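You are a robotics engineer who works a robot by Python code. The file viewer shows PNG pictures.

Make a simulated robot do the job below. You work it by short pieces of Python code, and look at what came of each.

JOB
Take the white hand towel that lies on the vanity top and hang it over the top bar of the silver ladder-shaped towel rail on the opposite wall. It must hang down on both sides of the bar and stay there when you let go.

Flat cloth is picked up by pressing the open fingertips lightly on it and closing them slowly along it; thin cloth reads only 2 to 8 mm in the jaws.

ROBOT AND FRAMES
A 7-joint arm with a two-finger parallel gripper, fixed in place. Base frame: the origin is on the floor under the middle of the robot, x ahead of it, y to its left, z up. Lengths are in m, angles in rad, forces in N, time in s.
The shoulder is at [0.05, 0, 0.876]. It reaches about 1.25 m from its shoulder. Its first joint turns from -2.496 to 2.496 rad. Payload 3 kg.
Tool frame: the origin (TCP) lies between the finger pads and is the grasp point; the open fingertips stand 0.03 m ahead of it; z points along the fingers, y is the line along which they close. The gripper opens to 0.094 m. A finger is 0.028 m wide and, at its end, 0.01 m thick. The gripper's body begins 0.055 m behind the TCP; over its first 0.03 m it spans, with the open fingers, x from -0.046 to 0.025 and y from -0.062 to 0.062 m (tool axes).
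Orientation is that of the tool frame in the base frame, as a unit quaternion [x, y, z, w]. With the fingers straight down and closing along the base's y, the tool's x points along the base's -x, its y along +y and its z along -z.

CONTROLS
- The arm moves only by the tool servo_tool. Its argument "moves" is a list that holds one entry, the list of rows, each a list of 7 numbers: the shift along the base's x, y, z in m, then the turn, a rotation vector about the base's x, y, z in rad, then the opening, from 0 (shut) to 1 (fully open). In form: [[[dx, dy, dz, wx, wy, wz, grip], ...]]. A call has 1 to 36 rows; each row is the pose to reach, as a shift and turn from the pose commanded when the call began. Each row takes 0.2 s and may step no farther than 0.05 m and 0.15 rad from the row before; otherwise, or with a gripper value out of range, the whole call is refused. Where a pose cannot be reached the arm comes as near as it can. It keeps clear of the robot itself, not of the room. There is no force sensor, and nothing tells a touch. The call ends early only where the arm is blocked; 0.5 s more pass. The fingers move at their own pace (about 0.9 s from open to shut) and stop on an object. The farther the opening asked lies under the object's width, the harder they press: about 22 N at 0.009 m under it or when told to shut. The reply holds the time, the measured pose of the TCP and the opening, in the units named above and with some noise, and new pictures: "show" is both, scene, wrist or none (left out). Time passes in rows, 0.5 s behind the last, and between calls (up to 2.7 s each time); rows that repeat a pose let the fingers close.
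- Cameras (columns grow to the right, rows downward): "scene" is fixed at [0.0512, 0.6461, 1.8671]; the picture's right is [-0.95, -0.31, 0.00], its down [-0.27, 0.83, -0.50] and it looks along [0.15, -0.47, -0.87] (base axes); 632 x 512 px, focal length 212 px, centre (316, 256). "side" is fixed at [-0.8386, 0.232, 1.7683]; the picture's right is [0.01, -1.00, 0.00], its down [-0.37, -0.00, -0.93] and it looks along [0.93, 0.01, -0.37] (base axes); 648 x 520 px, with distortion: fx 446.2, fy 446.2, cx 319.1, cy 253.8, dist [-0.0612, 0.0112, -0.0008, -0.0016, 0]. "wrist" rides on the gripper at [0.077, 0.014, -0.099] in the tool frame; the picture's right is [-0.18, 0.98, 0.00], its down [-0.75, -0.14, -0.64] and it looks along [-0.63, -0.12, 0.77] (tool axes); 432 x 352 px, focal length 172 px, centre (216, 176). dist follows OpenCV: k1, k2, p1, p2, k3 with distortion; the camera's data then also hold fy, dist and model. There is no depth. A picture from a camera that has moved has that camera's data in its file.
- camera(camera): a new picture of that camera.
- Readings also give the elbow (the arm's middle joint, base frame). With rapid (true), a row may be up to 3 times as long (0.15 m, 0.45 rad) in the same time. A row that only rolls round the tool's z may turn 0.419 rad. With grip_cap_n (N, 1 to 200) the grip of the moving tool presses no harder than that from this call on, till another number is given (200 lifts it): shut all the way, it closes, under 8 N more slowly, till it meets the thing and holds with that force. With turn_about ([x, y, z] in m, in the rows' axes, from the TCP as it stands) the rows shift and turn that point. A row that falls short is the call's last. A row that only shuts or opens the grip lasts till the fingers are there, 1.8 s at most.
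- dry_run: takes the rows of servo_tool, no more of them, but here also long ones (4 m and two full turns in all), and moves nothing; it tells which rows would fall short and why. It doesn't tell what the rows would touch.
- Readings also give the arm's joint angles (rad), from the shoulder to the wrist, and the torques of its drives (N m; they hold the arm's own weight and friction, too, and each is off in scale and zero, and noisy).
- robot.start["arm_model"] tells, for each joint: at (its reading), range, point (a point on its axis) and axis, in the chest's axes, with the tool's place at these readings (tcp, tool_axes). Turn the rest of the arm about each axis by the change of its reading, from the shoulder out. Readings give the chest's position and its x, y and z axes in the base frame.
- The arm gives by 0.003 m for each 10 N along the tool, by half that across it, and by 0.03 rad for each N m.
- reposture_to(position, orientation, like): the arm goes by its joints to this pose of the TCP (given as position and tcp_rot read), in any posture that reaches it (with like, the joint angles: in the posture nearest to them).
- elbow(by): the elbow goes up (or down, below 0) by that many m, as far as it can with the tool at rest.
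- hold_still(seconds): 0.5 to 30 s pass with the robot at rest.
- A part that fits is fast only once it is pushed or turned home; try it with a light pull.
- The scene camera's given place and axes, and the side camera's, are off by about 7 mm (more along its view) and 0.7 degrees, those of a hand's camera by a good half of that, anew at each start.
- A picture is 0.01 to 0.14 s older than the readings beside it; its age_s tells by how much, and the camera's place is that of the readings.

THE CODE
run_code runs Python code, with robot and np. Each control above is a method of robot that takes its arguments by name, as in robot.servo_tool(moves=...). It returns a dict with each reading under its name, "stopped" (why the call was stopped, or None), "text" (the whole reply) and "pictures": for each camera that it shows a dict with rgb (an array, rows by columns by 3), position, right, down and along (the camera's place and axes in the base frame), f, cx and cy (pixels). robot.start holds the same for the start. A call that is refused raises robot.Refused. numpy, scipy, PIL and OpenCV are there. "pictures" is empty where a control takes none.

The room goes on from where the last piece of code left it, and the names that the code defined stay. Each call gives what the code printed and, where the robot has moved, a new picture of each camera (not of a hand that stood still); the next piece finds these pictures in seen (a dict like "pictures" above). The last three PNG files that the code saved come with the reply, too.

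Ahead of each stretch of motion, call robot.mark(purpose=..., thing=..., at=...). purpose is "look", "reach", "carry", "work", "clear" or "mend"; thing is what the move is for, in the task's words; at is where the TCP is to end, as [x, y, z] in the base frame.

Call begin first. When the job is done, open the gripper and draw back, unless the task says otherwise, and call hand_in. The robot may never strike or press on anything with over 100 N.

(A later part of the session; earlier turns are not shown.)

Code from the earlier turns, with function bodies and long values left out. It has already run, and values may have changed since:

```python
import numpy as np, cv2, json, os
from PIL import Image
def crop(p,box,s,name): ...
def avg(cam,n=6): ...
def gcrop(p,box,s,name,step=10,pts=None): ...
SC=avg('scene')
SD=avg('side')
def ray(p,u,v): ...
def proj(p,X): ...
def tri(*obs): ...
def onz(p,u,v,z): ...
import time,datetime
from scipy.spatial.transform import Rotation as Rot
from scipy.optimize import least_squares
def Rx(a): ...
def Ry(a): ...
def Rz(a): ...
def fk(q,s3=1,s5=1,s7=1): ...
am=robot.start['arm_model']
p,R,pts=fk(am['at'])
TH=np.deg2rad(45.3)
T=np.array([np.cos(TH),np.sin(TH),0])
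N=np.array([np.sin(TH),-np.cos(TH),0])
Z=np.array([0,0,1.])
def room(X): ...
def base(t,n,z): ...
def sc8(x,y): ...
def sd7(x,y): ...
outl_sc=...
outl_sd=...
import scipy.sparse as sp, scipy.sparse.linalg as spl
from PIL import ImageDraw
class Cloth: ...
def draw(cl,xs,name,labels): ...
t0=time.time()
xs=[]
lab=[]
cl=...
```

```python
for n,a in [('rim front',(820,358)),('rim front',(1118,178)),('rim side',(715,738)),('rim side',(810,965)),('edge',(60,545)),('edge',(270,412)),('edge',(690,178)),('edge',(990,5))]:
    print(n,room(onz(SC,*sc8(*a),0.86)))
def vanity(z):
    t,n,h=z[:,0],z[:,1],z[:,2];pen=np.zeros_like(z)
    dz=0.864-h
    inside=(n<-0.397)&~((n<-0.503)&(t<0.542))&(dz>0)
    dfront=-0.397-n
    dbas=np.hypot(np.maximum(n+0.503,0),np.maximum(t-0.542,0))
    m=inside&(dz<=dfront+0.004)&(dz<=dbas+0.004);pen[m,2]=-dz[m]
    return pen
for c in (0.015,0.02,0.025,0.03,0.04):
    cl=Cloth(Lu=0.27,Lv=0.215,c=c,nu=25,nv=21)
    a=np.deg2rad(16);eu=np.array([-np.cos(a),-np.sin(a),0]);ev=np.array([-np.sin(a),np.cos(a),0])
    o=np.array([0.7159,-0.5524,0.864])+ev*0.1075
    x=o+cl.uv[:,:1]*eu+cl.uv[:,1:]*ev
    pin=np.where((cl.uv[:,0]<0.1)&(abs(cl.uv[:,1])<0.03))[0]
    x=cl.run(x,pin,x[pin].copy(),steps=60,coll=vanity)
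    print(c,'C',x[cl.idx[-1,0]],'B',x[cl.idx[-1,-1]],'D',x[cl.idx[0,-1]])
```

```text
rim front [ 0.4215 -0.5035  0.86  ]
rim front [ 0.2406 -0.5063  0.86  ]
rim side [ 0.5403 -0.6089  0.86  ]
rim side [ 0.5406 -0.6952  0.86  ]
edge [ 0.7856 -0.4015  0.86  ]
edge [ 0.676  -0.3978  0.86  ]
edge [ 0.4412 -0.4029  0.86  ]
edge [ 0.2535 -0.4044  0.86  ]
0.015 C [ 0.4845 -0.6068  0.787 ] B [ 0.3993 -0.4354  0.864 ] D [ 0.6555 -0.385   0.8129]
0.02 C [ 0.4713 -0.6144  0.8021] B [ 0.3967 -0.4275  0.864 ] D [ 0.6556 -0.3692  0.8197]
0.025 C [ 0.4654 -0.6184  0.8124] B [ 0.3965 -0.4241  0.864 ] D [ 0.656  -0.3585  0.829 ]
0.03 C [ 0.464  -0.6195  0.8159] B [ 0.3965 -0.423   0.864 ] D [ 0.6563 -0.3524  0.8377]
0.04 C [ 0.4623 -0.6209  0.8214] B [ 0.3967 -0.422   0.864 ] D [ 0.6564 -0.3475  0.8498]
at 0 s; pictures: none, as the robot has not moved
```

```python
from scipy.linalg import solveh_banded
def newton_run(s,x,pin,pinx,steps,contacts=(),mu=0.6,ks=30.,dt=0.04,damp=0.7,rec=None,iters=6):
    n=s.n;M=s.m/9.81/dt**2;v=np.zeros_like(x);kc=1.0;ev=2e-4
    Q3=sp.kron(s.Q,sp.eye(3)).tocoo()
    E=s.E;ar=np.arange(3)
    def blk(i,j): return (3*i[:,None,None]+ar[None,:,None]+0*ar[None,None,:]).ravel(),(3*j[:,None,None]+ar[None,None,:]+0*ar[None,:,None]).ravel()
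    ii=np.arange(n)
    rc=[blk(E[:,0],E[:,0]),blk(E[:,1],E[:,1]),blk(E[:,0],E[:,1]),blk(E[:,1],E[:,0]),blk(ii,ii),(Q3.row,Q3.col)]
    r=np.concatenate([a for a,b in rc]);c=np.concatenate([b for a,b in rc]);low=r>=c;bw=(r-c).max()+1
    lin=((r-c)*3*n+c)[low];out=[];I=np.eye(3)
    for k in range(steps):
        W=np.zeros(n);px=np.zeros_like(x)
        if len(pin): W[pin]=200;px[pin]=pinx((k+1)/steps) if callable(pinx) else pinx
        y=x+damp*v;y[:,2]-=9.81*dt*dt
        fr=[]
        for f in contacts:
            d,nr=f(x);lam=kc*np.maximum(-d,0)*mu;fr.append((lam,I-nr[:,:,None]*nr[:,None,:]))
        def eg(z,hess=False):
            d=s.D@z;l=np.linalg.norm(d,axis=1);Qz=s.Q@z
            e=0.5*np.sum(M[:,None]*(z-y)**2)+0.5*ks*np.sum((l-s.l0)**2)+0.5*np.sum(z*Qz)+0.5*np.sum(W[:,None]*(z-px)**2)
            g=M[:,None]*(z-y)+ks*s.D.T@(d*(1-s.l0/l)[:,None])+Qz+W[:,None]*(z-px)
            Hd=(M+W)[:,None,None]*I
            for f,(lam,P) in zip(contacts,fr):
                dd,nr=f(z);p=np.minimum(dd,0);e+=0.5*kc*np.sum(p*p);g=g+kc*p[:,None]*nr
                u=np.einsum('nij,nj->ni',P,z-x);un=np.sqrt(np.sum(u*u,1)+ev**2);e+=np.sum(lam*un);g=g+(lam/un)[:,None]*u
                if hess: Hd=Hd+kc*(dd<0)[:,None,None]*(I-P)+(lam/un)[:,None,None]*P
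            if not hess: return e
            u=d/l[:,None];uu=u[:,:,None]*u[:,None,:];He=ks*(uu+np.maximum(1-s.l0/l,0)[:,None,None]*(I-uu))
            val=np.concatenate([He.ravel(),He.ravel(),-He.ravel(),-He.ravel(),Hd.ravel(),Q3.data])[low]
            ab=np.bincount(lin,val,bw*3*n).reshape(bw,3*n)
            return e,g,ab
        z=x+damp*v
        for it in range(iters):
            e,g,ab=eg(z,True);dz=-solveh_banded(ab,g.ravel(),lower=True,check_finite=False).reshape(-1,3)
            st=1
            while st>0.01 and eg(z+st*dz)>e: st*=0.5
            z=z+st*dz
            if abs(dz).max()<5e-5: break
        v=z-x;x=z
    return x
GAP=0.052
def wall(z): return -z[:,1]-0.002,np.tile([0,-1.,0],(len(z),1))
def bar(z):
    d=z-[0,-GAP,0];d[:,0]=0;l=np.linalg.norm(d,axis=1);return l-0.0115,d/l[:,None]
def floor(z): return z[:,2]-0.0,np.tile([0,0,1.],(len(z),1))
def pinch(cl,cuv,ang,op=0.05):
    # flat cloth, fold made by closing along direction ang; returns x, pin, local pin coords (tool x,y,z; fingertip at origin)
    e=np.array([np.cos(ang),np.sin(ang)]);f=np.array([-e[1],e[0]])
    a=(cl.uv-cuv)@e;b=(cl.uv-cuv)@f
    def shape(w):
        th=w*1.40;h=op/2
        yy=np.where(abs(a)<h,a*np.cos(th),np.sign(a)*(abs(a)-h+h*np.cos(th)));zz=np.where(abs(a)<h,(h-abs(a))*np.sin(th),0)
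        return np.stack([-b,yy,zz],1)
    pin=np.where((abs(a)<op/2+0.002)&(abs(b)<0.015))[0]
    x=newton_run(cl,shape(1),pin,shape(1)[pin],10,contacts=[floor])
    loc=shape(1)[pin]*[-1,1,-1]
    return x,pin,loc
Rdown=np.diag([-1.,1,-1])
def move(cl,x,pin,loc,p0,R0,p1,R1,steps,contacts=(),settle=10,mu=0.6):
    rv=Rot.from_matrix(R1@R0.T).as_rotvec()
    def f(u):
        u=min(1,u*(steps+settle)/steps);u=u*u*(3-2*u)
        return p0+(p1-p0)*u+loc@(Rot.from_rotvec(rv*u).as_matrix()@R0).T
    return newton_run(cl,x,pin,f,steps+settle,contacts=contacts,mu=mu)
def draw2(cl,xs,name,labels,cols=6):
    rows=(len(xs)+cols-1)//cols
    im=Image.new('RGB',(330*cols,520*rows),'white');d=ImageDraw.Draw(im);S=700
    for i,x in enumerate(xs):
        X0=330*(i%cols);Y0=520*(i//cols);d.text((X0+5,Y0+5),labels[i],fill='black')
        for (a,b,ox,oy) in [(0,2,100,270),(1,2,310,270),(0,1,160,410)]:
            P=np.stack([X0+ox+x[:,a]*S,Y0+oy-x[:,b]*S],1)
            for r in cl.idx: d.line([tuple(q) for q in P[r]],fill='gray')
            for r in cl.idx.T: d.line([tuple(q) for q in P[r]],fill='gray')
            d.line([tuple(q) for q in P[cl.idx[-1]]],fill='red',width=2)
        d.line([(X0+310,Y0+20),(X0+310,Y0+400)],fill='blue');cx=X0+310-GAP*S;d.ellipse([cx-6,Y0+264,cx+6,Y0+276],fill='blue')
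        d.line([(X0+20,Y0+410),(X0+300,Y0+410)],fill='blue');d.line([(X0+20,Y0+410+GAP*S),(X0+300,Y0+410+GAP*S)],fill='green')
    im.save(name)
t0=time.time();xs=[];lab=[]
# tool frames at the wall (sim axes: x along bar, y to wall, z up)
def Rtool(zt,yt): zt=np.array(zt,float);yt=np.array(yt,float);zt/=np.linalg.norm(zt);yt-=zt*(yt@zt);yt/=np.linalg.norm(yt);return np.stack([np.cross(yt,zt),yt,zt],1)
for c in (0.017,0.025):
    cl=Cloth(Lu=0.27,Lv=0.215,c=c,nu=21,nv=17)
    for nm,cuv,ang,Rend,pre in [('hem long-low',[0.04,0],0,Rtool([0,1,0],[0,0,-1]),np.pi),('hem long-up',[0.04,0],0,Rtool([0,1,0],[0,0,1]),0),
                     ('pleat',[0.025,0],np.pi/2,None,0),('corner',[0.04,-0.075],0.67,Rtool([0,1,0],[0,0,-1]),np.pi)]:
        x,pin,loc=pinch(cl,np.array(cuv),ang,op=0.055)
        if nm=='pleat':
            pre=-np.pi/2 if x[:,0].mean()>0 else np.pi/2;Rend=Rx(np.pi/2)@Rz(pre)@Rdown
        x=x@Rz(pre).T;R0=Rz(pre)@Rdown;p1=np.array([0,-0.06,0.3])
        x=move(cl,x,pin,loc,np.zeros(3),R0,p1,R0,20,contacts=[floor])
        x=move(cl,x,pin,loc,p1,R0,p1,Rend,25,settle=25)
        xs.append(x);lab.append(f'{nm} c{c}')
draw2(cl,xs,'a.png',lab,4);print(time.time()-t0)
```

```text
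9.20334506034851
at 0 s; pictures: a.png
```

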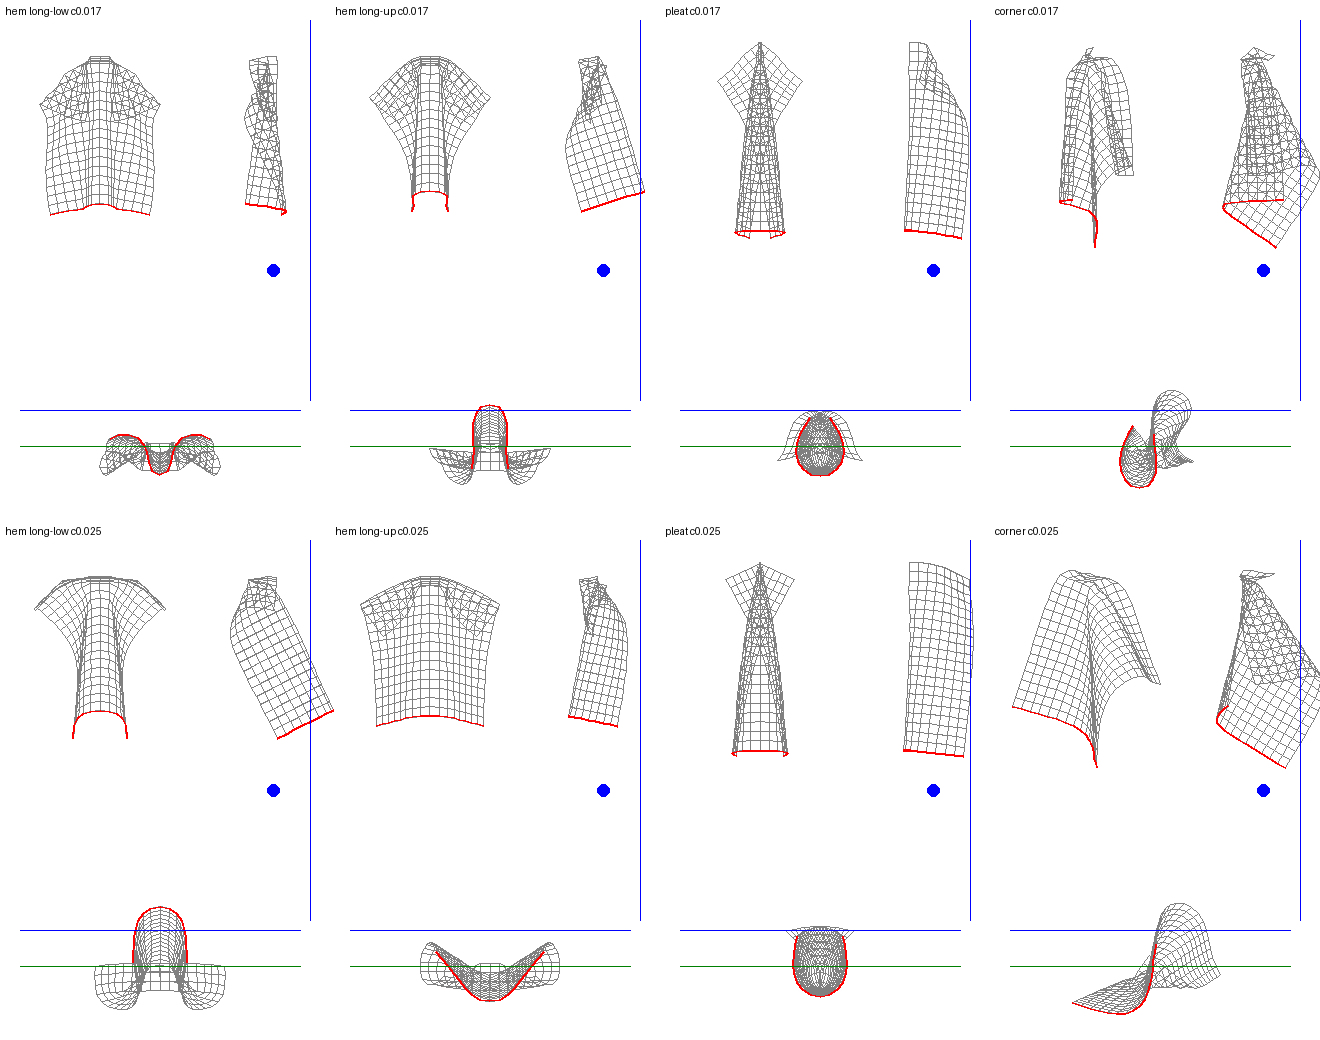

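```python
def hang(c,nm,cuv,ang,Rend,pre,op=0.055,nu=21,nv=17):
    cl=Cloth(Lu=0.27,Lv=0.215,c=c,nu=nu,nv=nv)
    x,pin,loc=pinch(cl,np.array(cuv),ang,op=op)
    if Rend is None:
        pre=-np.pi/2 if x[:,0].mean()>0 else np.pi/2;Rend=Rx(np.pi/2)@Rz(pre)@Rdown
    x=x@Rz(pre).T;R0=Rz(pre)@Rdown;p1=np.array([0,-0.06,0.3])
    x=move(cl,x,pin,loc,np.zeros(3),R0,p1,R0,20,contacts=[floor])
    x=move(cl,x,pin,loc,p1,R0,p1,Rend,25,settle=25)
    return cl,x-p1,pin,loc,Rend
def path(cl,x,pin,loc,R,pts,mu,speed=0.006):
    pts=[np.array(p,float) for p in pts];x=x+pts[0];out=[]
    for a,b in zip(pts[:-1],pts[1:]):
        x=move(cl,x,pin,loc,a,R,b,R,int(np.linalg.norm(b-a)/speed)+3,contacts=[wall,bar],settle=6,mu=mu);out.append(x)
    x=newton_run(cl,x,[],None,40,contacts=[wall,bar],mu=mu);out.append(x)
    return out
def score(cl,x):
    return round(float(np.sum(cl.m[(x[:,1]>-GAP)])/cl.m.sum()),2),round(float(x[:,2].max()),3)
G=[('hem long-low',[0.04,0],0,Rtool([0,1,0],[0,0,-1]),np.pi),('hem long-up',[0.04,0],0,Rtool([0,1,0],[0,0,1]),0),
   ('pleat',[0.025,0],np.pi/2,None,0),('corner',[0.04,-0.075],0.67,Rtool([0,1,0],[0,0,-1]),np.pi)]
t0=time.time();HG={};xs=[];lab=[]
for c in (0.017,0.025):
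    for g in G:
        HG[c,g[0]]=cl,x,pin,loc,R=hang(c,*g);H=-x[:,2].min()
        o=path(cl,x,pin,loc,R,[(0,-0.14,H+0.03),(0,-0.012,H+0.03),(0,-0.012,H*0.4),(0,-0.11,0.03),(0,-0.10,-0.05)],0.6)
        print(c,g[0],round(H,3),[score(cl,k) for k in o]);xs+=[o[0],o[1],o[-1]];lab+=[f'{g[0]} {c}']*3
        if time.time()-t0>100: break
draw2(cl,xs,'a.png',lab,6);print(time.time()-t0)
```

```text
0.017 hem long-low 0.221 [(0.98, 0.256), (0.83, 0.098), (0.0, 0.035), (0.01, -0.044), (0.0, -1.993)]
0.017 hem long-up 0.216 [(0.88, 0.251), (0.95, 0.091), (0.11, 0.035), (0.02, -0.045), (0.03, -2.019)]
0.017 pleat 0.254 [(1.0, 0.309), (1.0, 0.127), (0.06, 0.055), (0.07, -0.025), (0.01, -2.001)]
0.017 corner 0.268 [(0.87, 0.311), (0.96, 0.132), (0.02, 0.051), (0.0, -0.031), (0.0, -1.965)]
0.025 hem long-low 0.226 [(0.89, 0.261), (0.98, 0.112), (0.53, 0.036), (0.02, -0.045), (0.0, -1.977)]
0.025 hem long-up 0.209 [(0.9, 0.244), (1.0, 0.088), (0.53, 0.035), (0.0, -0.045), (0.13, -1.981)]
0.025 pleat 0.253 [(0.9, 0.308), (0.97, 0.126), (0.1, 0.055), (0.14, -0.025), (0.0, -2.0)]
0.025 corner 0.269 [(0.77, 0.319), (1.0, 0.133), (0.67, 0.044), (0.14, -0.034), (0.09, -1.963)]
30.560773849487305
at 0 s; pictures: none, as the robot has not moved
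```

View /workdir/runs/start0/a.png

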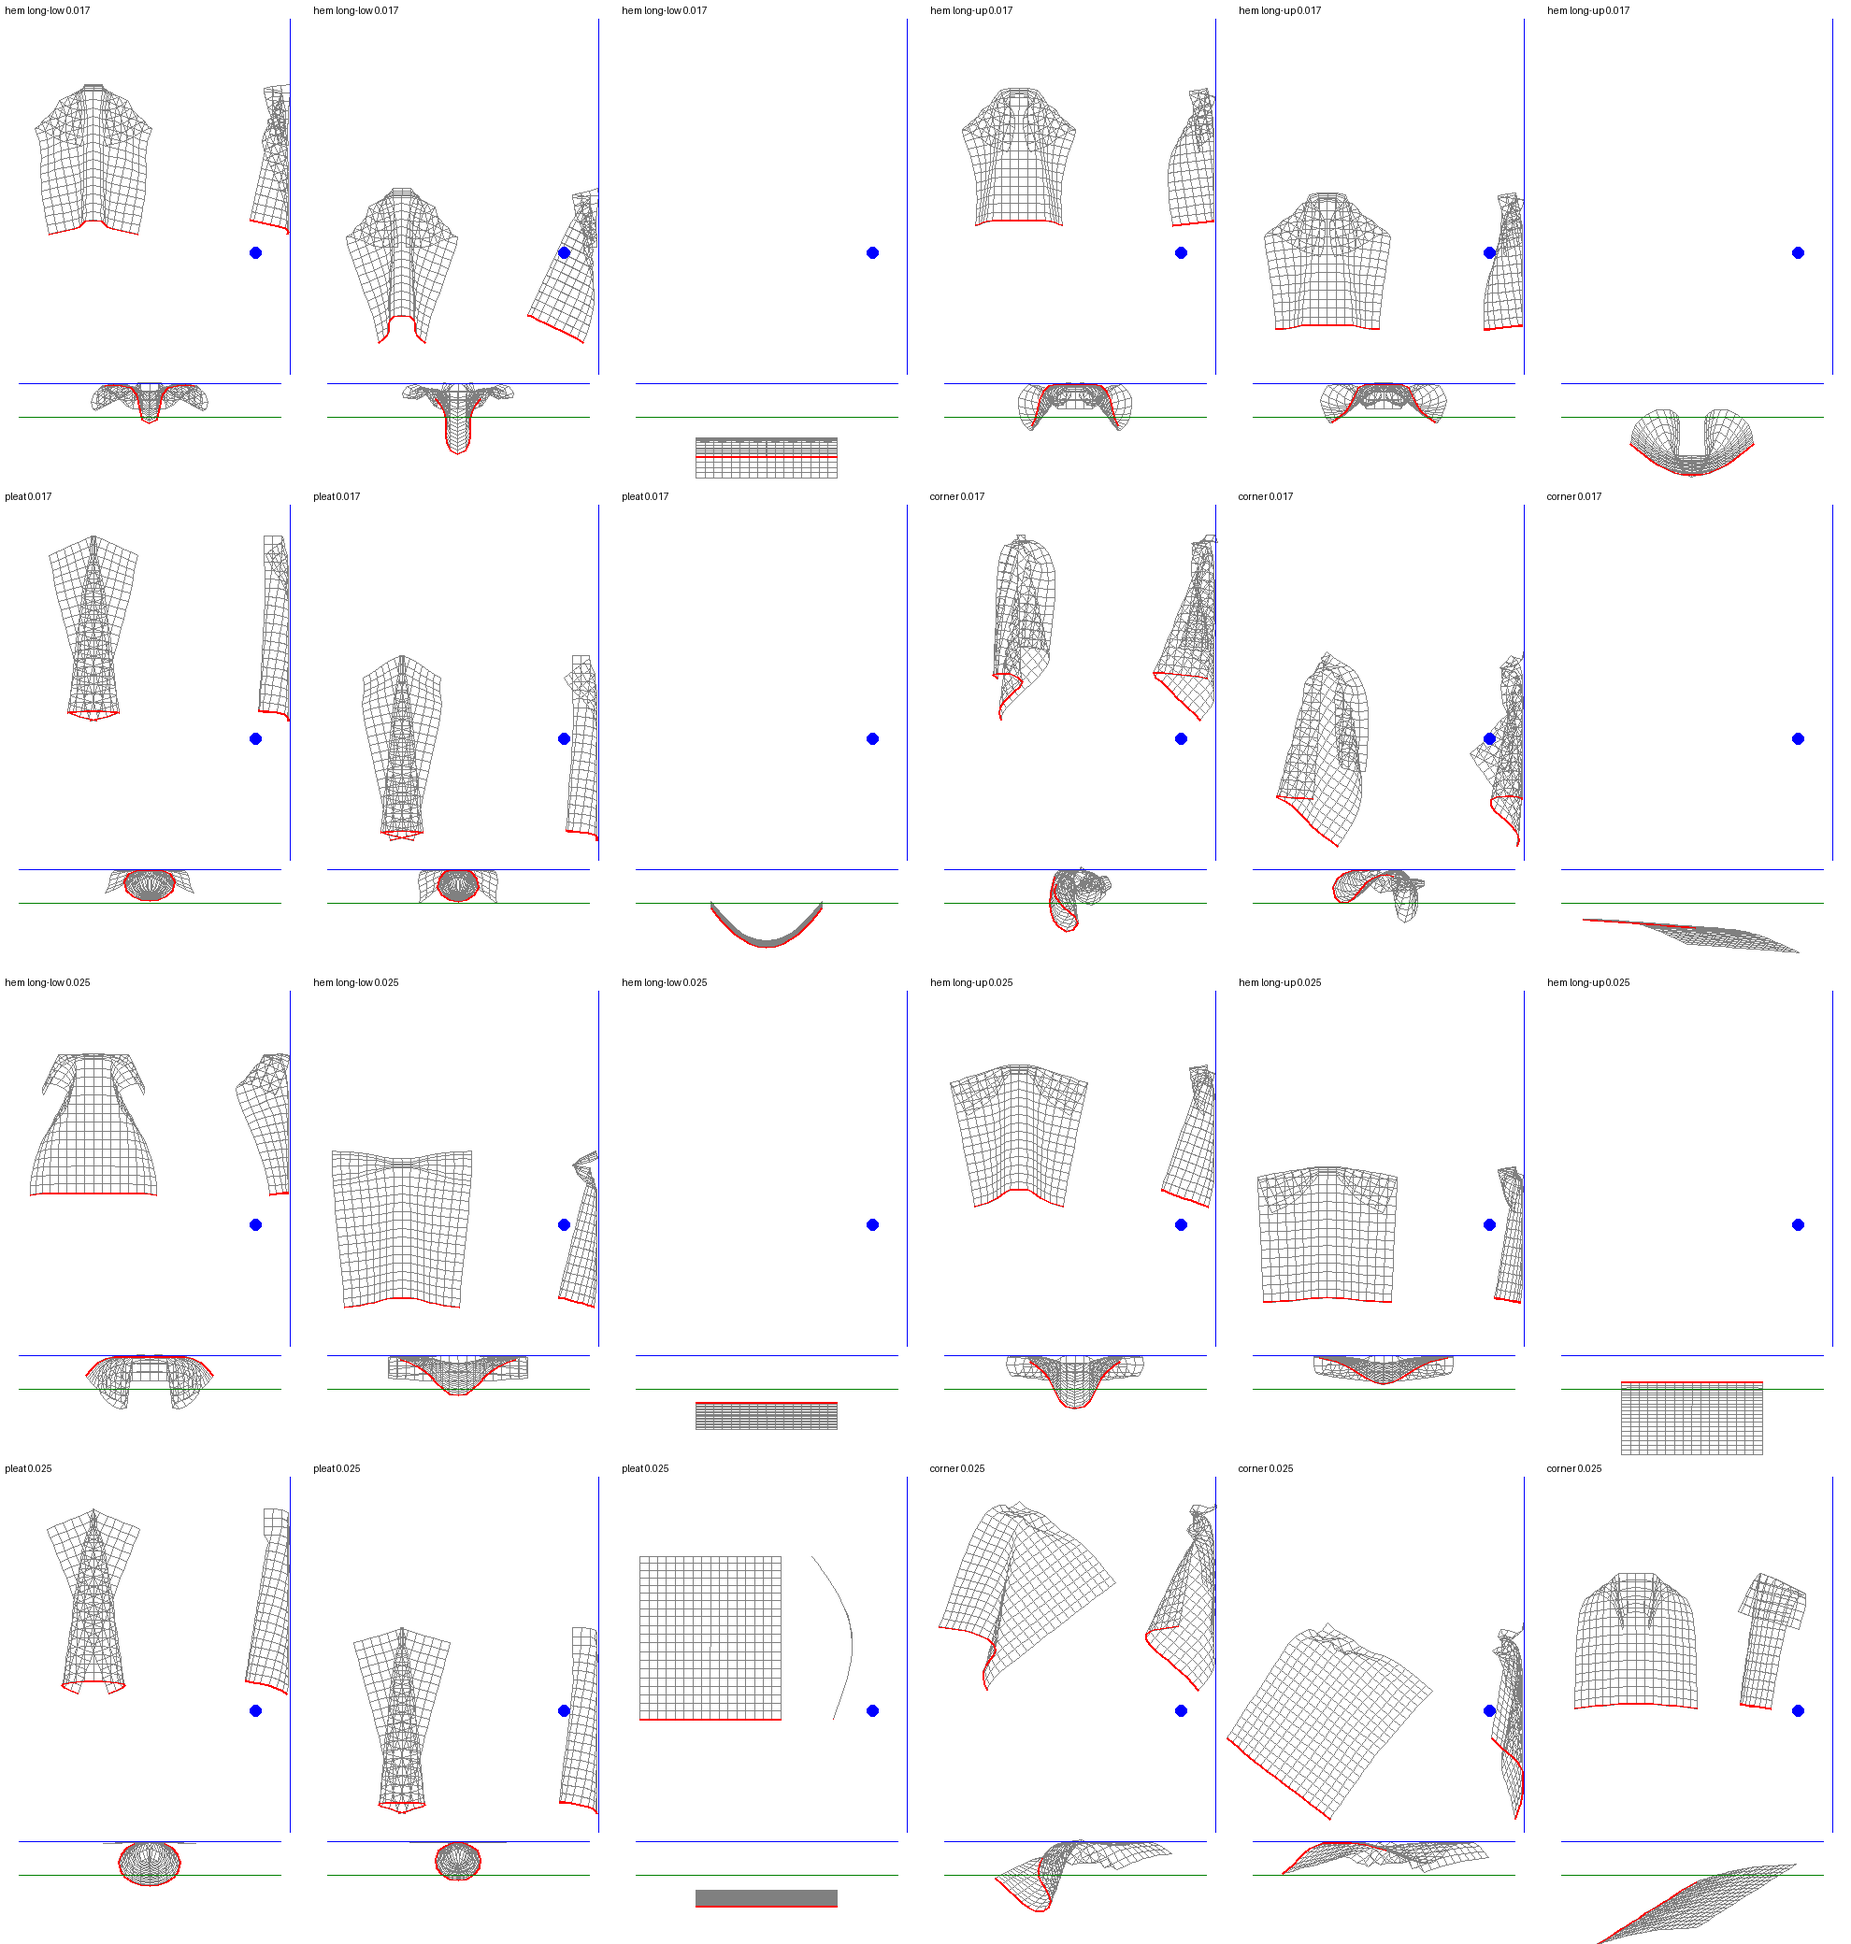

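```python
RNG=np.array(am['range'])
def quat(R): return Rot.from_matrix(R).as_quat()
def ik(p,R,q0,w=0.003):
    def f(q):
        pp,RR,_=fk(q);return np.r_[pp-p,0.3*Rot.from_matrix(RR@R.T).as_rotvec(),w*(q-q0)*[1,3,2,4,1,3,1]*0.3]
    r=least_squares(f,np.clip(q0,RNG[:,0]+1e-3,RNG[:,1]-1e-3),bounds=(RNG[:,0],RNG[:,1]))
    return r.x,np.linalg.norm(r.fun[:3]),np.linalg.norm(r.fun[3:6])/0.3
q0=np.array(am['at'])
barR=np.array([0.4954,-0.267,1.523]);barL=np.array([0.8011,0.0422,1.523]);print(room(barR),room(barL),'shoulder',room([0.05,0,0.96]))
for el in (-0.3,0,0.3):
  for (n,z) in [(0.55,1.80),(0.55,1.62),(0.45,1.55),(0.43,1.46)]:
    for sgn in (1,):
        R=Rtool(N*np.cos(el)+Z*np.sin(el),sgn*Z);best=[]
        for s in range(8):
            qs=np.random.uniform(RNG[:,0],RNG[:,1])*0.6;qs[0]=0.3
            q,e1,e2=ik(base(0.375,n,z),R,qs,w=0.0003);best.append((round(e1+0.3*e2,3),np.abs(q[4]),q))
        best.sort(key=lambda b:b[:2]);print(el,n,z,best[0][0],best[0][2])
```

```text
[0.1587 0.5399 1.523 ] [0.5935 0.5397 1.523 ] shoulder [0.0352 0.0355 0.96  ]
-0.3 0.55 1.8 0.101 [-0.0509  0.1775 -0.0474 -0.0487 -0.7888  0.517   1.8846]
-0.3 0.55 1.62 0.0 [ 0.4122  0.056  -0.2161  0.1596 -0.2711  0.4101  2.219 ]
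-0.3 0.45 1.55 0.0 [ 0.6386 -0.0936 -0.4005  0.2753  0.3572  0.3407  2.0992]
-0.3 0.43 1.46 0.0 [ 0.088  -0.0674 -0.3474  0.3965 -0.2572  0.278   2.5609]
0 0.55 1.8 0.028 [-0.0793  0.188  -0.0433 -0.041  -0.9236  0.4469  1.9337]
0 0.55 1.62 0.0 [ 1.4214  0.2223 -0.5446 -0.2967 -0.171   0.6248  2.3026]
0 0.45 1.55 0.0 [-0.7381 -0.0632  0.1888  0.4244  1.1997 -0.5217 -0.0715]
0 0.43 1.46 0.0 [ 0.2171 -0.1212 -0.6283  0.4383  0.2643  0.1605  2.445 ]
0.3 0.55 1.8 0.0 [ 0.9556  0.0835 -0.3294  0.0033 -0.2203  0.3398  2.2981]
0.3 0.55 1.62 0.0 [ 1.0213 -0.1369 -0.5758  0.2882  0.6537  0.1022  2.1918]
0.3 0.45 1.55 0.0 [-0.8857 -0.1254  0.6283  0.5012  0.0009 -0.6601 -0.3865]
0.3 0.43 1.46 0.0 [-0.6096 -0.0876  0.4745  0.5849  0.4059 -0.6807  0.0825]
at 0 s; pictures: none, as the robot has not moved
```

```python
def move2(cl,x,pin,loc,p0,R0,p1,R1,steps,contacts=(),settle=10,mu=0.6):
    rv=Rot.from_matrix(R1@R0.T).as_rotvec()
    def f(u):
        u=min(1,u*(steps+settle)/steps);u=u*u*(3-2*u)
        return p0+(p1-p0)*u+loc@(Rot.from_rotvec(rv*u).as_matrix()@R0).T
    return newton_run(cl,x,pin,f,steps+settle,contacts=contacts,mu=mu,dt=0.012,damp=0.8,iters=4)
def bar(z):
    d=z-[0,-GAP,0];d[:,0]=0;l=np.linalg.norm(d,axis=1);return l-0.013,d/l[:,None]
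def path(cl,x,pin,loc,R,pts,mu,speed=0.002):
    pts=[np.array(p,float) for p in pts];x=x+pts[0];out=[]
    for a,b in zip(pts[:-1],pts[1:]):
        x=move2(cl,x,pin,loc,a,R,b,R,int(np.linalg.norm(b-a)/speed)+3,contacts=[wall,bar],settle=15,mu=mu);out.append(x)
    x=newton_run(cl,x,[],None,90,contacts=[wall,bar],mu=mu,dt=0.012,damp=0.85,iters=4);out.append(x)
    return out
t0=time.time();xs=[];lab=[]
for c in (0.017,0.025):
    for g in G[:3]:
        cl,x,pin,loc,R=HG[c,g[0]];H=-x[:,2].min()
        o=path(cl,x,pin,loc,R,[(0,-0.12,H+0.03),(0,-0.012,H+0.03),(0,-0.012,H*0.36),(0,-0.11,0.03),(0,-0.10,-0.04)],0.6)
        print(c,g[0],round(H,3),[score(cl,k) for k in o]);xs+=[o[1],o[-2],o[-1]];lab+=[f'{g[0]} {c}']*3
draw2(cl,xs,'a.png',lab,6);print(time.time()-t0)
Image.open('a.png').resize((1485,1170),Image.LANCZOS).save('a.png')
```

```text
0.017 hem long-low 0.221 [(0.96, 0.256), (0.92, 0.089), (0.53, 0.036), (0.53, -0.035), (0.58, -0.852)]
0.017 hem long-up 0.216 [(0.84, 0.251), (1.0, 0.082), (0.51, 0.035), (0.5, 0.016), (0.47, -0.461)]
0.017 pleat 0.254 [(0.94, 0.309), (0.81, 0.117), (0.09, 0.055), (0.08, -0.015), (0.13, -0.811)]
0.025 hem long-low 0.226 [(0.82, 0.261), (1.0, 0.111), (0.53, 0.036), (0.53, 0.005), (0.53, -0.572)]
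0.025 hem long-up 0.209 [(0.84, 0.244), (0.82, 0.08), (0.53, 0.035), (0.53, 0.005), (0.53, 0.009)]
0.025 pleat 0.253 [(0.91, 0.308), (0.97, 0.116), (0.1, 0.055), (0.15, -0.015), (0.0, -0.812)]
19.734954595565796
at 0 s; pictures: a.png
```

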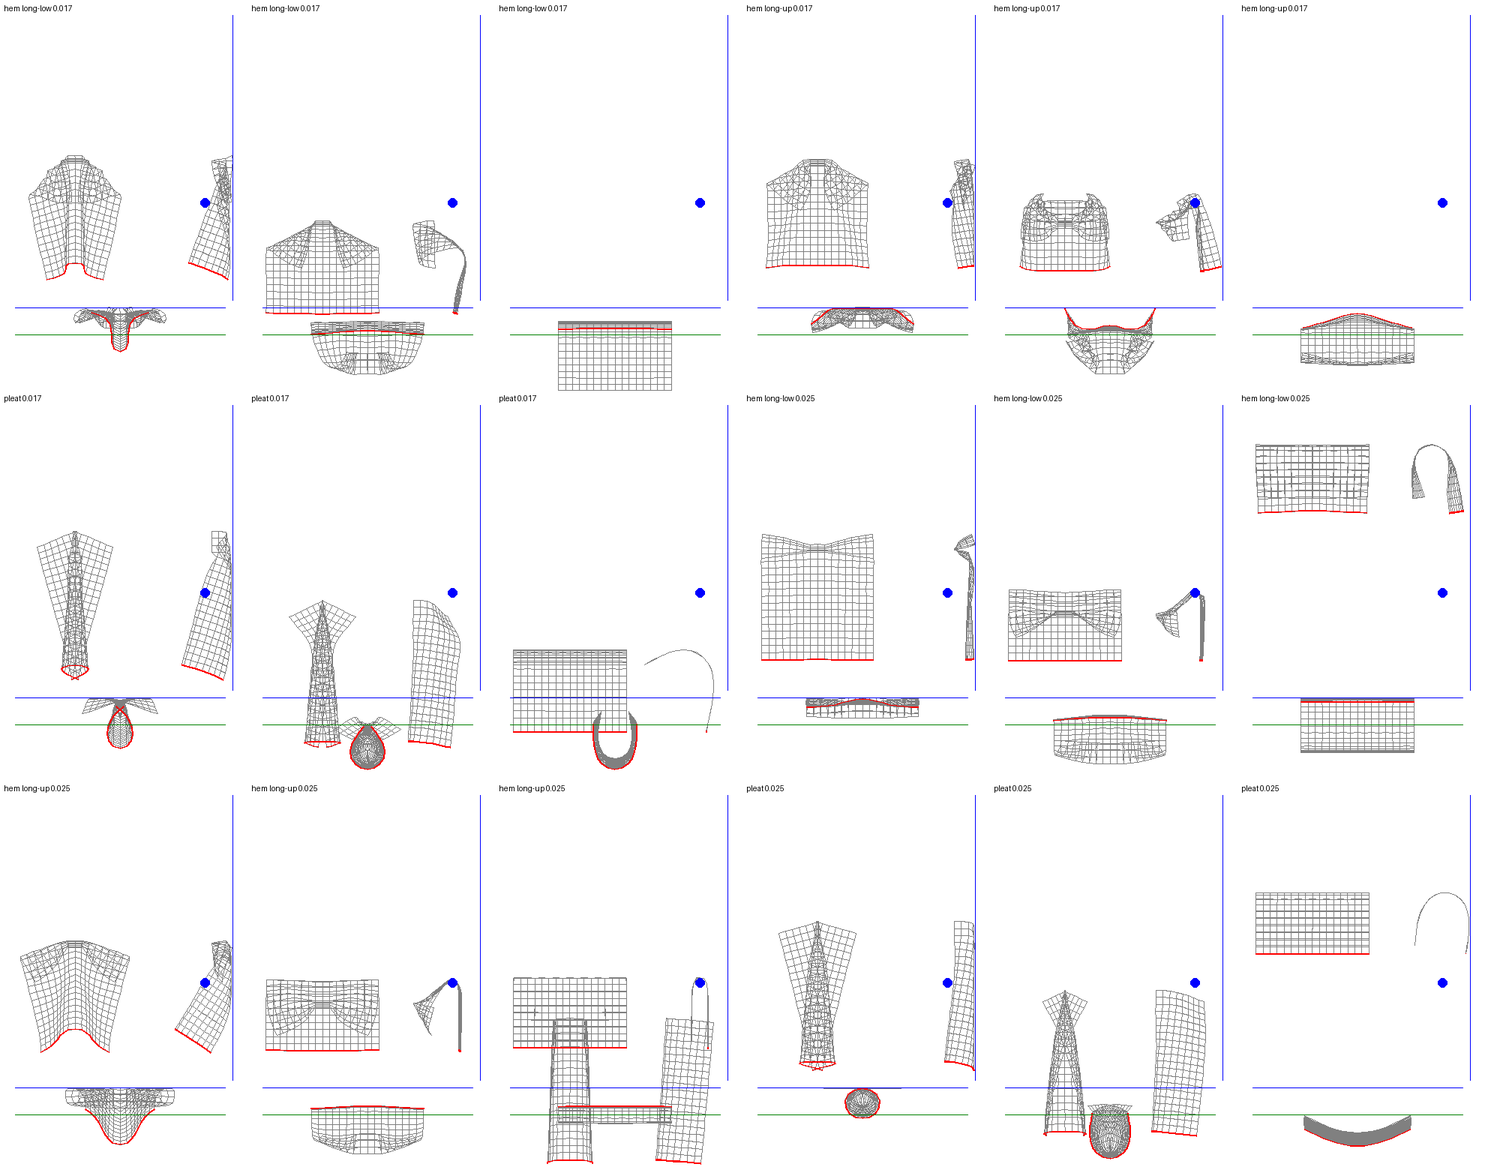

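```python
from scipy.interpolate import CubicSpline, PchipInterpolator
from scipy.spatial.transform import RotationSpline, Slerp
CMD={'p':np.array([0.562,0.1138,1.1888]),'R':np.diag([-1.,1,-1]),'g':1.0}
def plan(wps,vmax=0.045,wmax=0.135,nmin=2,start=None,ease=0.22):
    """wps: list of (p,R,g); smooth path through them, eased at both ends; returns absolute poses per row"""
    s=start or (CMD['p'],CMD['R'],CMD['g'])
    W=[s]+list(wps);P=np.array([w[0] for w in W]);Rs=Rot.from_matrix([w[1] for w in W]);Gs=np.array([w[2] for w in W],float)
    d=np.maximum(np.linalg.norm(np.diff(P,axis=0),axis=1)/vmax,(Rs[1:]*Rs[:-1].inv()).magnitude()/wmax)+1e-6
    u=np.r_[0,np.cumsum(d)];uu=np.linspace(0,u[-1],600)
    Pp=CubicSpline(u,P,bc_type='natural')(uu) if len(W)>2 else P[0]+np.outer(uu/u[-1],P[1]-P[0])
    Rr=Slerp(u,Rs)(uu) if len(W)==2 else RotationSpline(u,Rs)(uu)
    dd=np.maximum(np.linalg.norm(np.diff(Pp,axis=0),axis=1)/vmax,(Rr[1:]*Rr[:-1].inv()).magnitude()/wmax)+1e-9
    S=np.r_[0,np.cumsum(dd)];n=max(nmin,int(np.ceil(S[-1]/(1-ease))))
    tt=(np.arange(n)+0.5)/n;v=np.minimum(1,np.minimum(tt,1-tt)/max(ease,1e-6));ss=np.cumsum(v)/v.sum()*S[-1]
    ur=np.interp(ss,S,uu)
    Pr=np.stack([np.interp(ur,uu,Pp[:,k]) for k in range(3)],1);Rq=Slerp(uu,Rr)(np.clip(ur,0,uu[-1])).as_matrix()
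    return [(Pr[i],Rq[i],float(np.interp(ur[i],u,Gs))) for i in range(n)]
def rows_of(poses):
    return [[*map(float,p-CMD['p']),*map(float,Rot.from_matrix(R@CMD['R'].T).as_rotvec()),float(np.clip(g,0,1))] for p,R,g in poses]
LOG=[]
def go(poses,show=None,**kw):
    if show: kw['show']=show
    r=robot.servo_tool(moves=[rows_of(poses)],**kw)
    CMD['p'],CMD['R'],CMD['g']=np.array(poses[-1][0]),poses[-1][1],poses[-1][2]
    Rm=Rot.from_quat(r['tcp_rot']).as_matrix()
    print('stopped',r['stopped'],'t',r['time_s'],'room',room(r['position']),'err',room(np.array(r['position'])-CMD['p']),'rot err',Rot.from_matrix(Rm@CMD['R'].T).as_rotvec(),'w',r['grip_width'])
    print('  q',r['joint angles'],'tau',r['joint torques'],'elbow',room(r['elbow']))
    LOG.append(r);return r
a=np.deg2rad(16);EU=-np.cos(a)*T-np.sin(a)*N;EV=-np.sin(a)*T+np.cos(a)*N
Rg=Rtool(-Z,EU)
pg=base(0.686,-0.455,0)+EU*0.046
print(room(pg),pg)
ph=pg+Z*1.0
poses=plan([(base(0.575,-0.10,1.16),Rz(1.15)@CMD['R'],0.8),(ph,Rg,0.64)])
print(len(poses));print(np.array([room(p[0]) for p in poses]))
d=robot.dry_run(moves=[rows_of(poses)]);print(d)
r=robot.camera(camera='wrist');print(r['text'])
```

```text
[ 0.6418 -0.4677  0.    ] [0.119  0.7851 0.    ]
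24
[[ 0.4772  0.3153  1.1889]
 [ 0.4803  0.3029  1.1891]
 [ 0.4854  0.2823  1.1894]
 [ 0.4926  0.2534  1.1898]
 [ 0.5017  0.2163  1.1901]
 [ 0.5124  0.1727  1.1899]
 [ 0.523   0.1291  1.1889]
 [ 0.5334  0.0855  1.1869]
 [ 0.5436  0.0419  1.1835]
 [ 0.5535 -0.0015  1.1786]
 [ 0.5632 -0.0448  1.1718]
 [ 0.5724 -0.0878  1.163 ]
 [ 0.5812 -0.1304  1.1517]
 [ 0.5896 -0.1724  1.1383]
 [ 0.5975 -0.2138  1.123 ]
 [ 0.6051 -0.2547  1.1062]
 [ 0.6123 -0.2951  1.088 ]
 [ 0.6193 -0.335   1.0688]
 [ 0.6261 -0.3747  1.0489]
 [ 0.6318 -0.4082  1.0315]
 [ 0.6362 -0.4343  1.0178]
 [ 0.6393 -0.4528  1.0079]
 [ 0.6412 -0.464   1.002 ]
 [ 0.6418 -0.4677  1.    ]]
{'stopped': None, 'text': 'every row is in reach', 'every row is in reach': '', 'pictures': {}}
taken
at 0 s; pictures: scene, wrist, side
```

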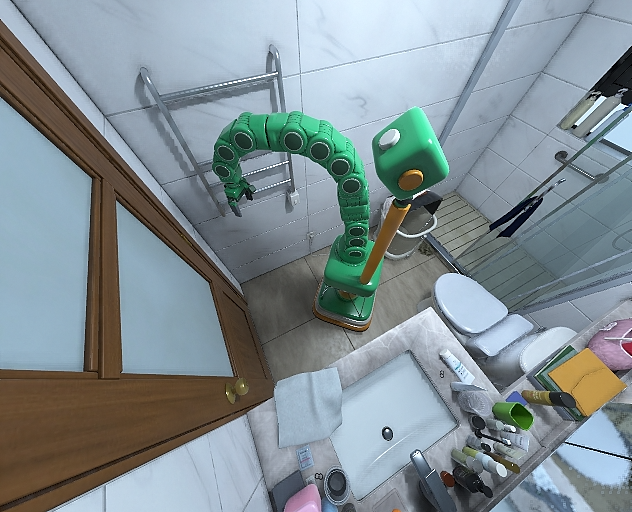

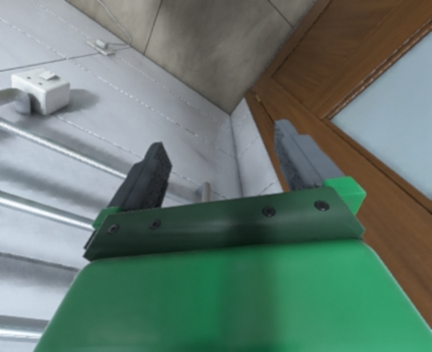

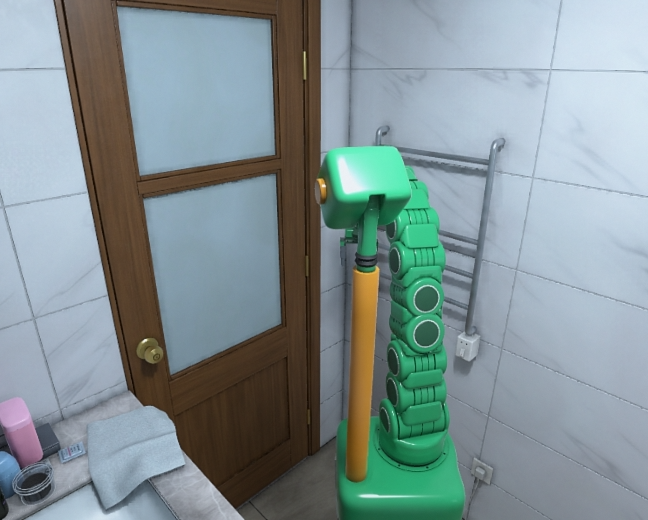

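```python
W0=avg('wrist');W0['tcp']=(CMD['p'].copy(),CMD['R'].copy())
robot.mark(purpose='reach',thing='white hand towel',at=[float(pg[0]),float(pg[1]),0.892])
r=go(poses)
S1=avg('scene');D1=avg('side');W1=avg('wrist');W1['r']=r
gcrop(W1,(0,0,432,352),3,'a.png',20)
gcrop(S1,(230,330,370,490),7,'b.png')
gcrop(D1,(30,280,210,520),5,'c.png')
```

```text
stopped None t 5.3 room [ 0.6399 -0.4678  0.999 ] err [-0.0019 -0.0001 -0.001 ] rot err [ 0.0007 -0.0027 -0.0012] w 0.0611
  q [-1.183, 0.349, -0.195, 0.101, 0.194, 0.552, -0.536] tau [-0.89, -37.35, 3.0, -2.7, -0.1, -0.51, 0.26] elbow [ 0.4461 -0.2859  1.2881]
at 5 s; pictures: scene, wrist, side, a.png, b.png, c.png
```

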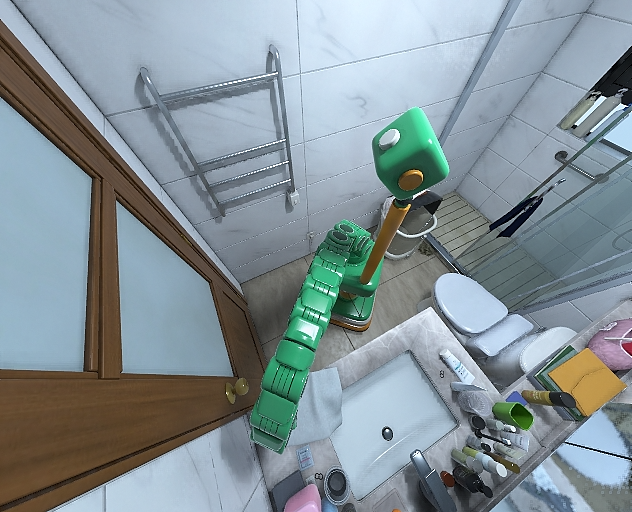

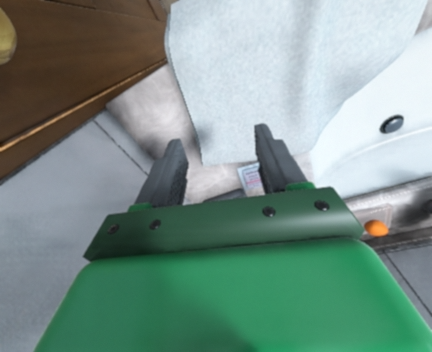

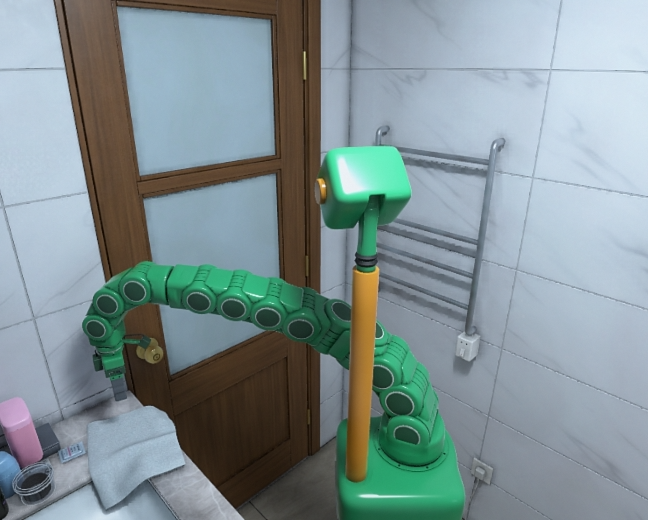

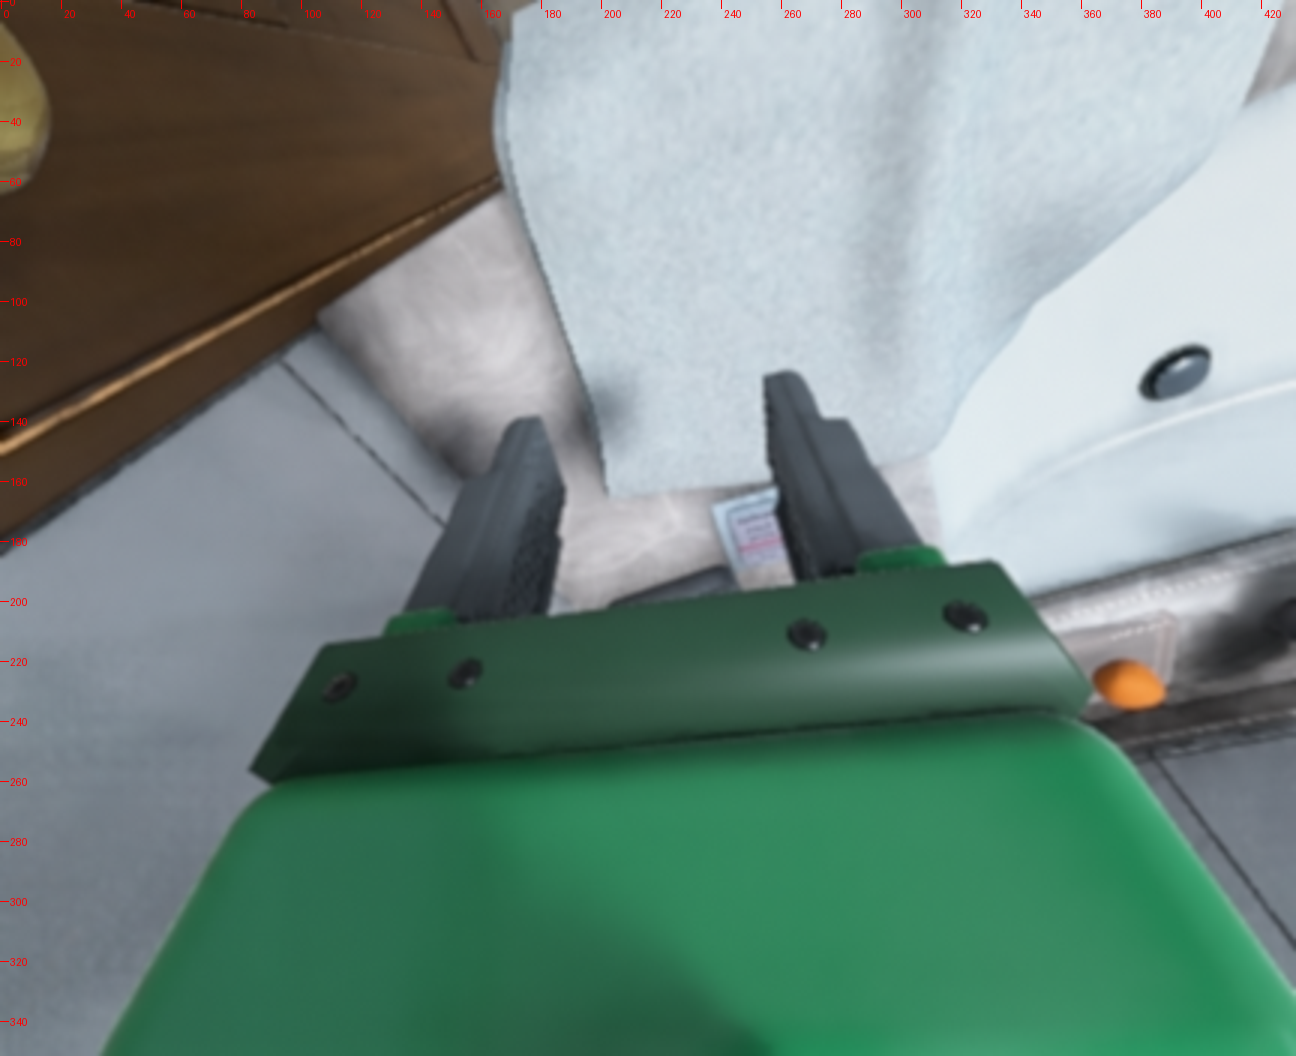

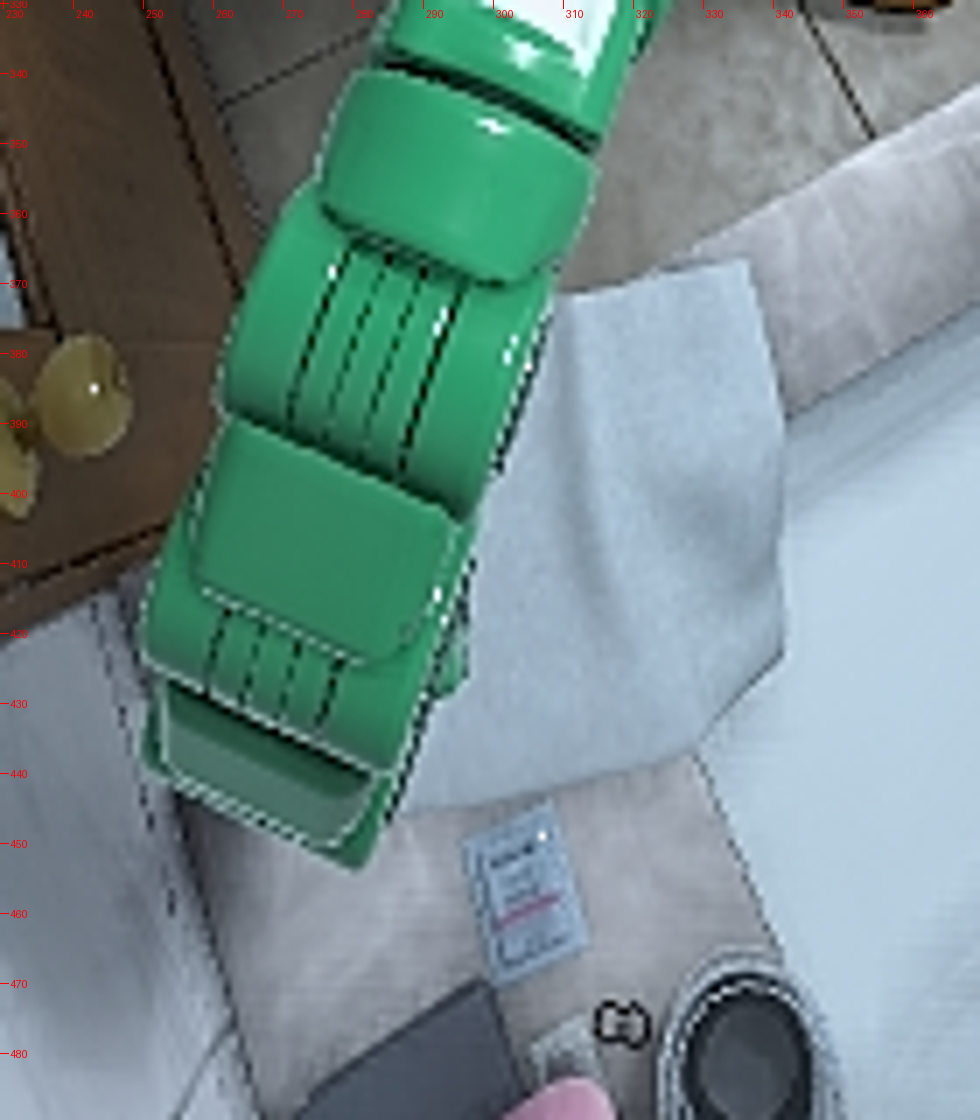

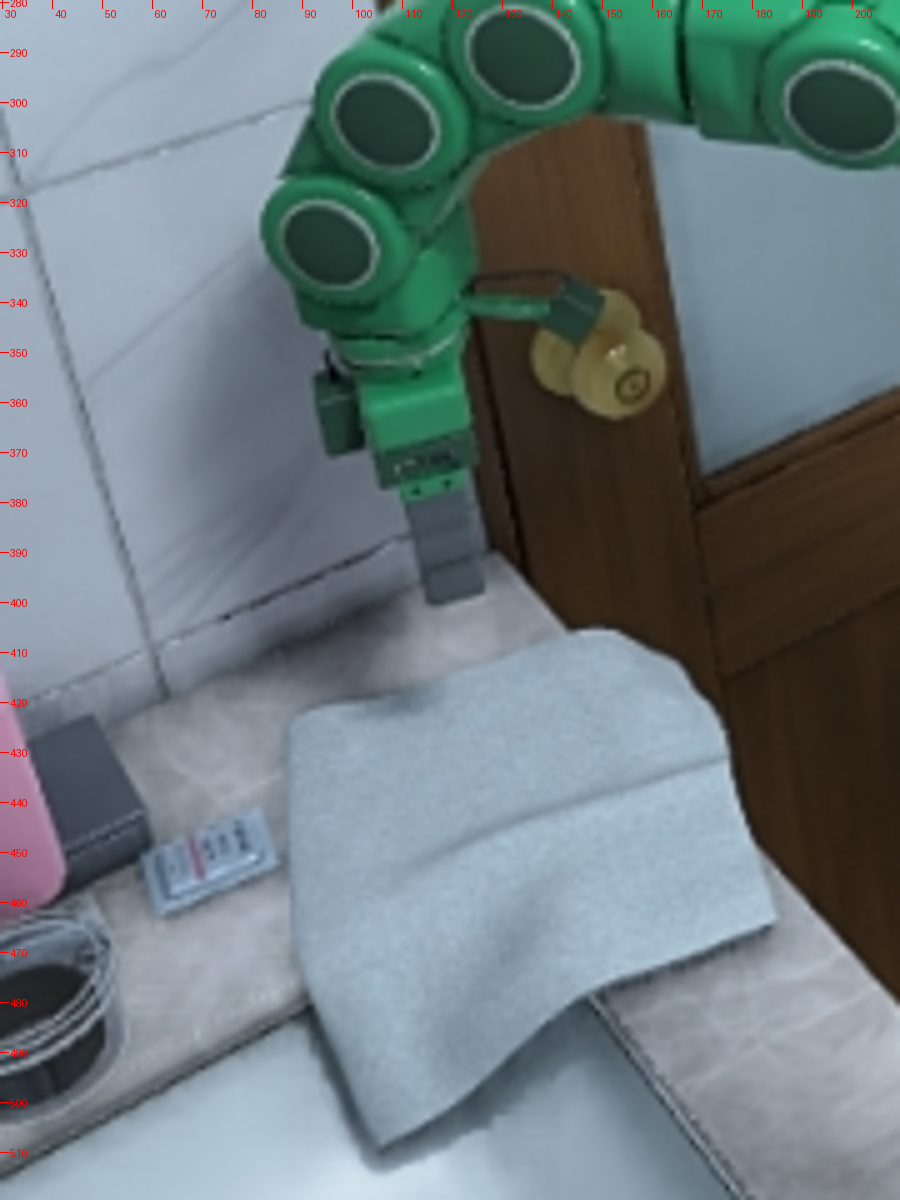

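```python
def tool_pts(r,w=None,loc=None):
    p=np.array(r['position']);R=Rot.from_quat(r['tcp_rot']).as_matrix();w=r['grip_width'] if w is None else w
    L=np.array([[sx*0.014,sy*(w/2+o),0.03] for sy in (-1,1) for o in (0,0.01) for sx in (1,-1)]) if loc is None else np.array(loc)
    return p+L@R.T
def ccrop(p,box,s,name,step=10,pts=None):
    # continuous pixel coordinates (pixel edges at integers)
    rgb=p['rgb'] if isinstance(p,dict) else p
    x0,y0,x1,y1=box
    im=Image.fromarray(rgb[y0:y1,x0:x1]).resize(((x1-x0)*s,(y1-y0)*s),Image.BICUBIC);d=ImageDraw.Draw(im)
    for x in range((x0+step-1)//step*step,x1,step):
        X=(x-x0)*s; d.line([(X,0),(X,8)],fill=(255,0,0)); d.text((X+2,8),str(x),fill=(255,0,0))
    for y in range((y0+step-1)//step*step,y1,step):
        Y=(y-y0)*s; d.line([(0,Y),(8,Y)],fill=(255,0,0)); d.text((10,Y-5),str(y),fill=(255,0,0))
    if pts is not None:
        for (u,v) in pts:
            X=(u-x0)*s;Y=(v-y0)*s;d.ellipse([X-2,Y-2,X+2,Y+2],fill=(255,0,0))
    if name: im.save(name)
    return im
r1=LOG[-1];F=tool_pts(r1)
print(proj(W1,F));print(proj(D1,F));print(proj(W0,tool_pts(robot.start)));print(proj(SC,tool_pts(robot.start)));print(proj(SD,tool_pts(robot.start)))
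print(fk(r1['joint angles'])[0],fk(r1['joint angles'],-1,1,1)[0],fk(r1['joint angles'],1,-1,1)[0],fk(r1['joint angles'],-1,-1,1)[0],r1['position'])
ccrop(W1,(150,100,320,210),8,'a.png',10,proj(W1,F))
ccrop(D1,(50,360,150,470),10,'b.png',10,proj(D1,F))
i1=ccrop(SC,(215,175,265,225),12,None,10,proj(SC,tool_pts(robot.start)));i2=ccrop(SD,(325,220,375,270),12,None,10,proj(SD,tool_pts(robot.start)))
im=Image.new('RGB',(1200,600));im.paste(i1,(0,0));im.paste(i2,(600,0));im.save('c.png')
```

```text
[[177.964  141.9471]
 [187.6877 168.2022]
 [166.5623 143.9094]
 [177.466  169.7565]
 [251.9643 129.2113]
 [253.5796 158.1827]
 [264.8361 126.996 ]
 [264.962  156.4519]]
[[123.7054 386.5239]
 [113.0533 389.5045]
 [123.2669 384.4833]
 [112.6806 387.4265]
 [126.5252 399.5868]
 [115.453  402.8117]
 [127.011  401.8272]
 [115.867  405.095 ]]
[[160.1201 144.0391]
 [171.7488 169.9675]
 [148.9498 145.989 ]
 [161.7062 171.5168]
 [275.0113 123.9836]
 [274.0094 154.1919]
 [288.3669 121.6522]
 [285.776  152.3766]]
[[251.6993 199.0951]
 [246.1616 197.7031]
 [252.6895 197.5682]
 [247.1743 196.1897]
 [241.8842 214.2313]
 [236.1258 212.7018]
 [240.785  215.9263]
 [235.0023 214.381 ]]
[[372.2267 268.1587]
 [371.4256 264.8883]
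 [375.1706 268.1697]
 [374.3201 264.8993]
 [344.4996 268.0492]
 [344.1646 264.7797]
 [341.5513 268.037 ]
 [341.2661 264.7678]]
[0.1197 0.7855 0.9999] [0.4626 0.688  1.0226] [0.2371 0.7801 1.0226] [0.5502 0.6096 0.9999] [0.1176, 0.7839, 0.999]
at 5 s; pictures: a.png, b.png, c.png
```

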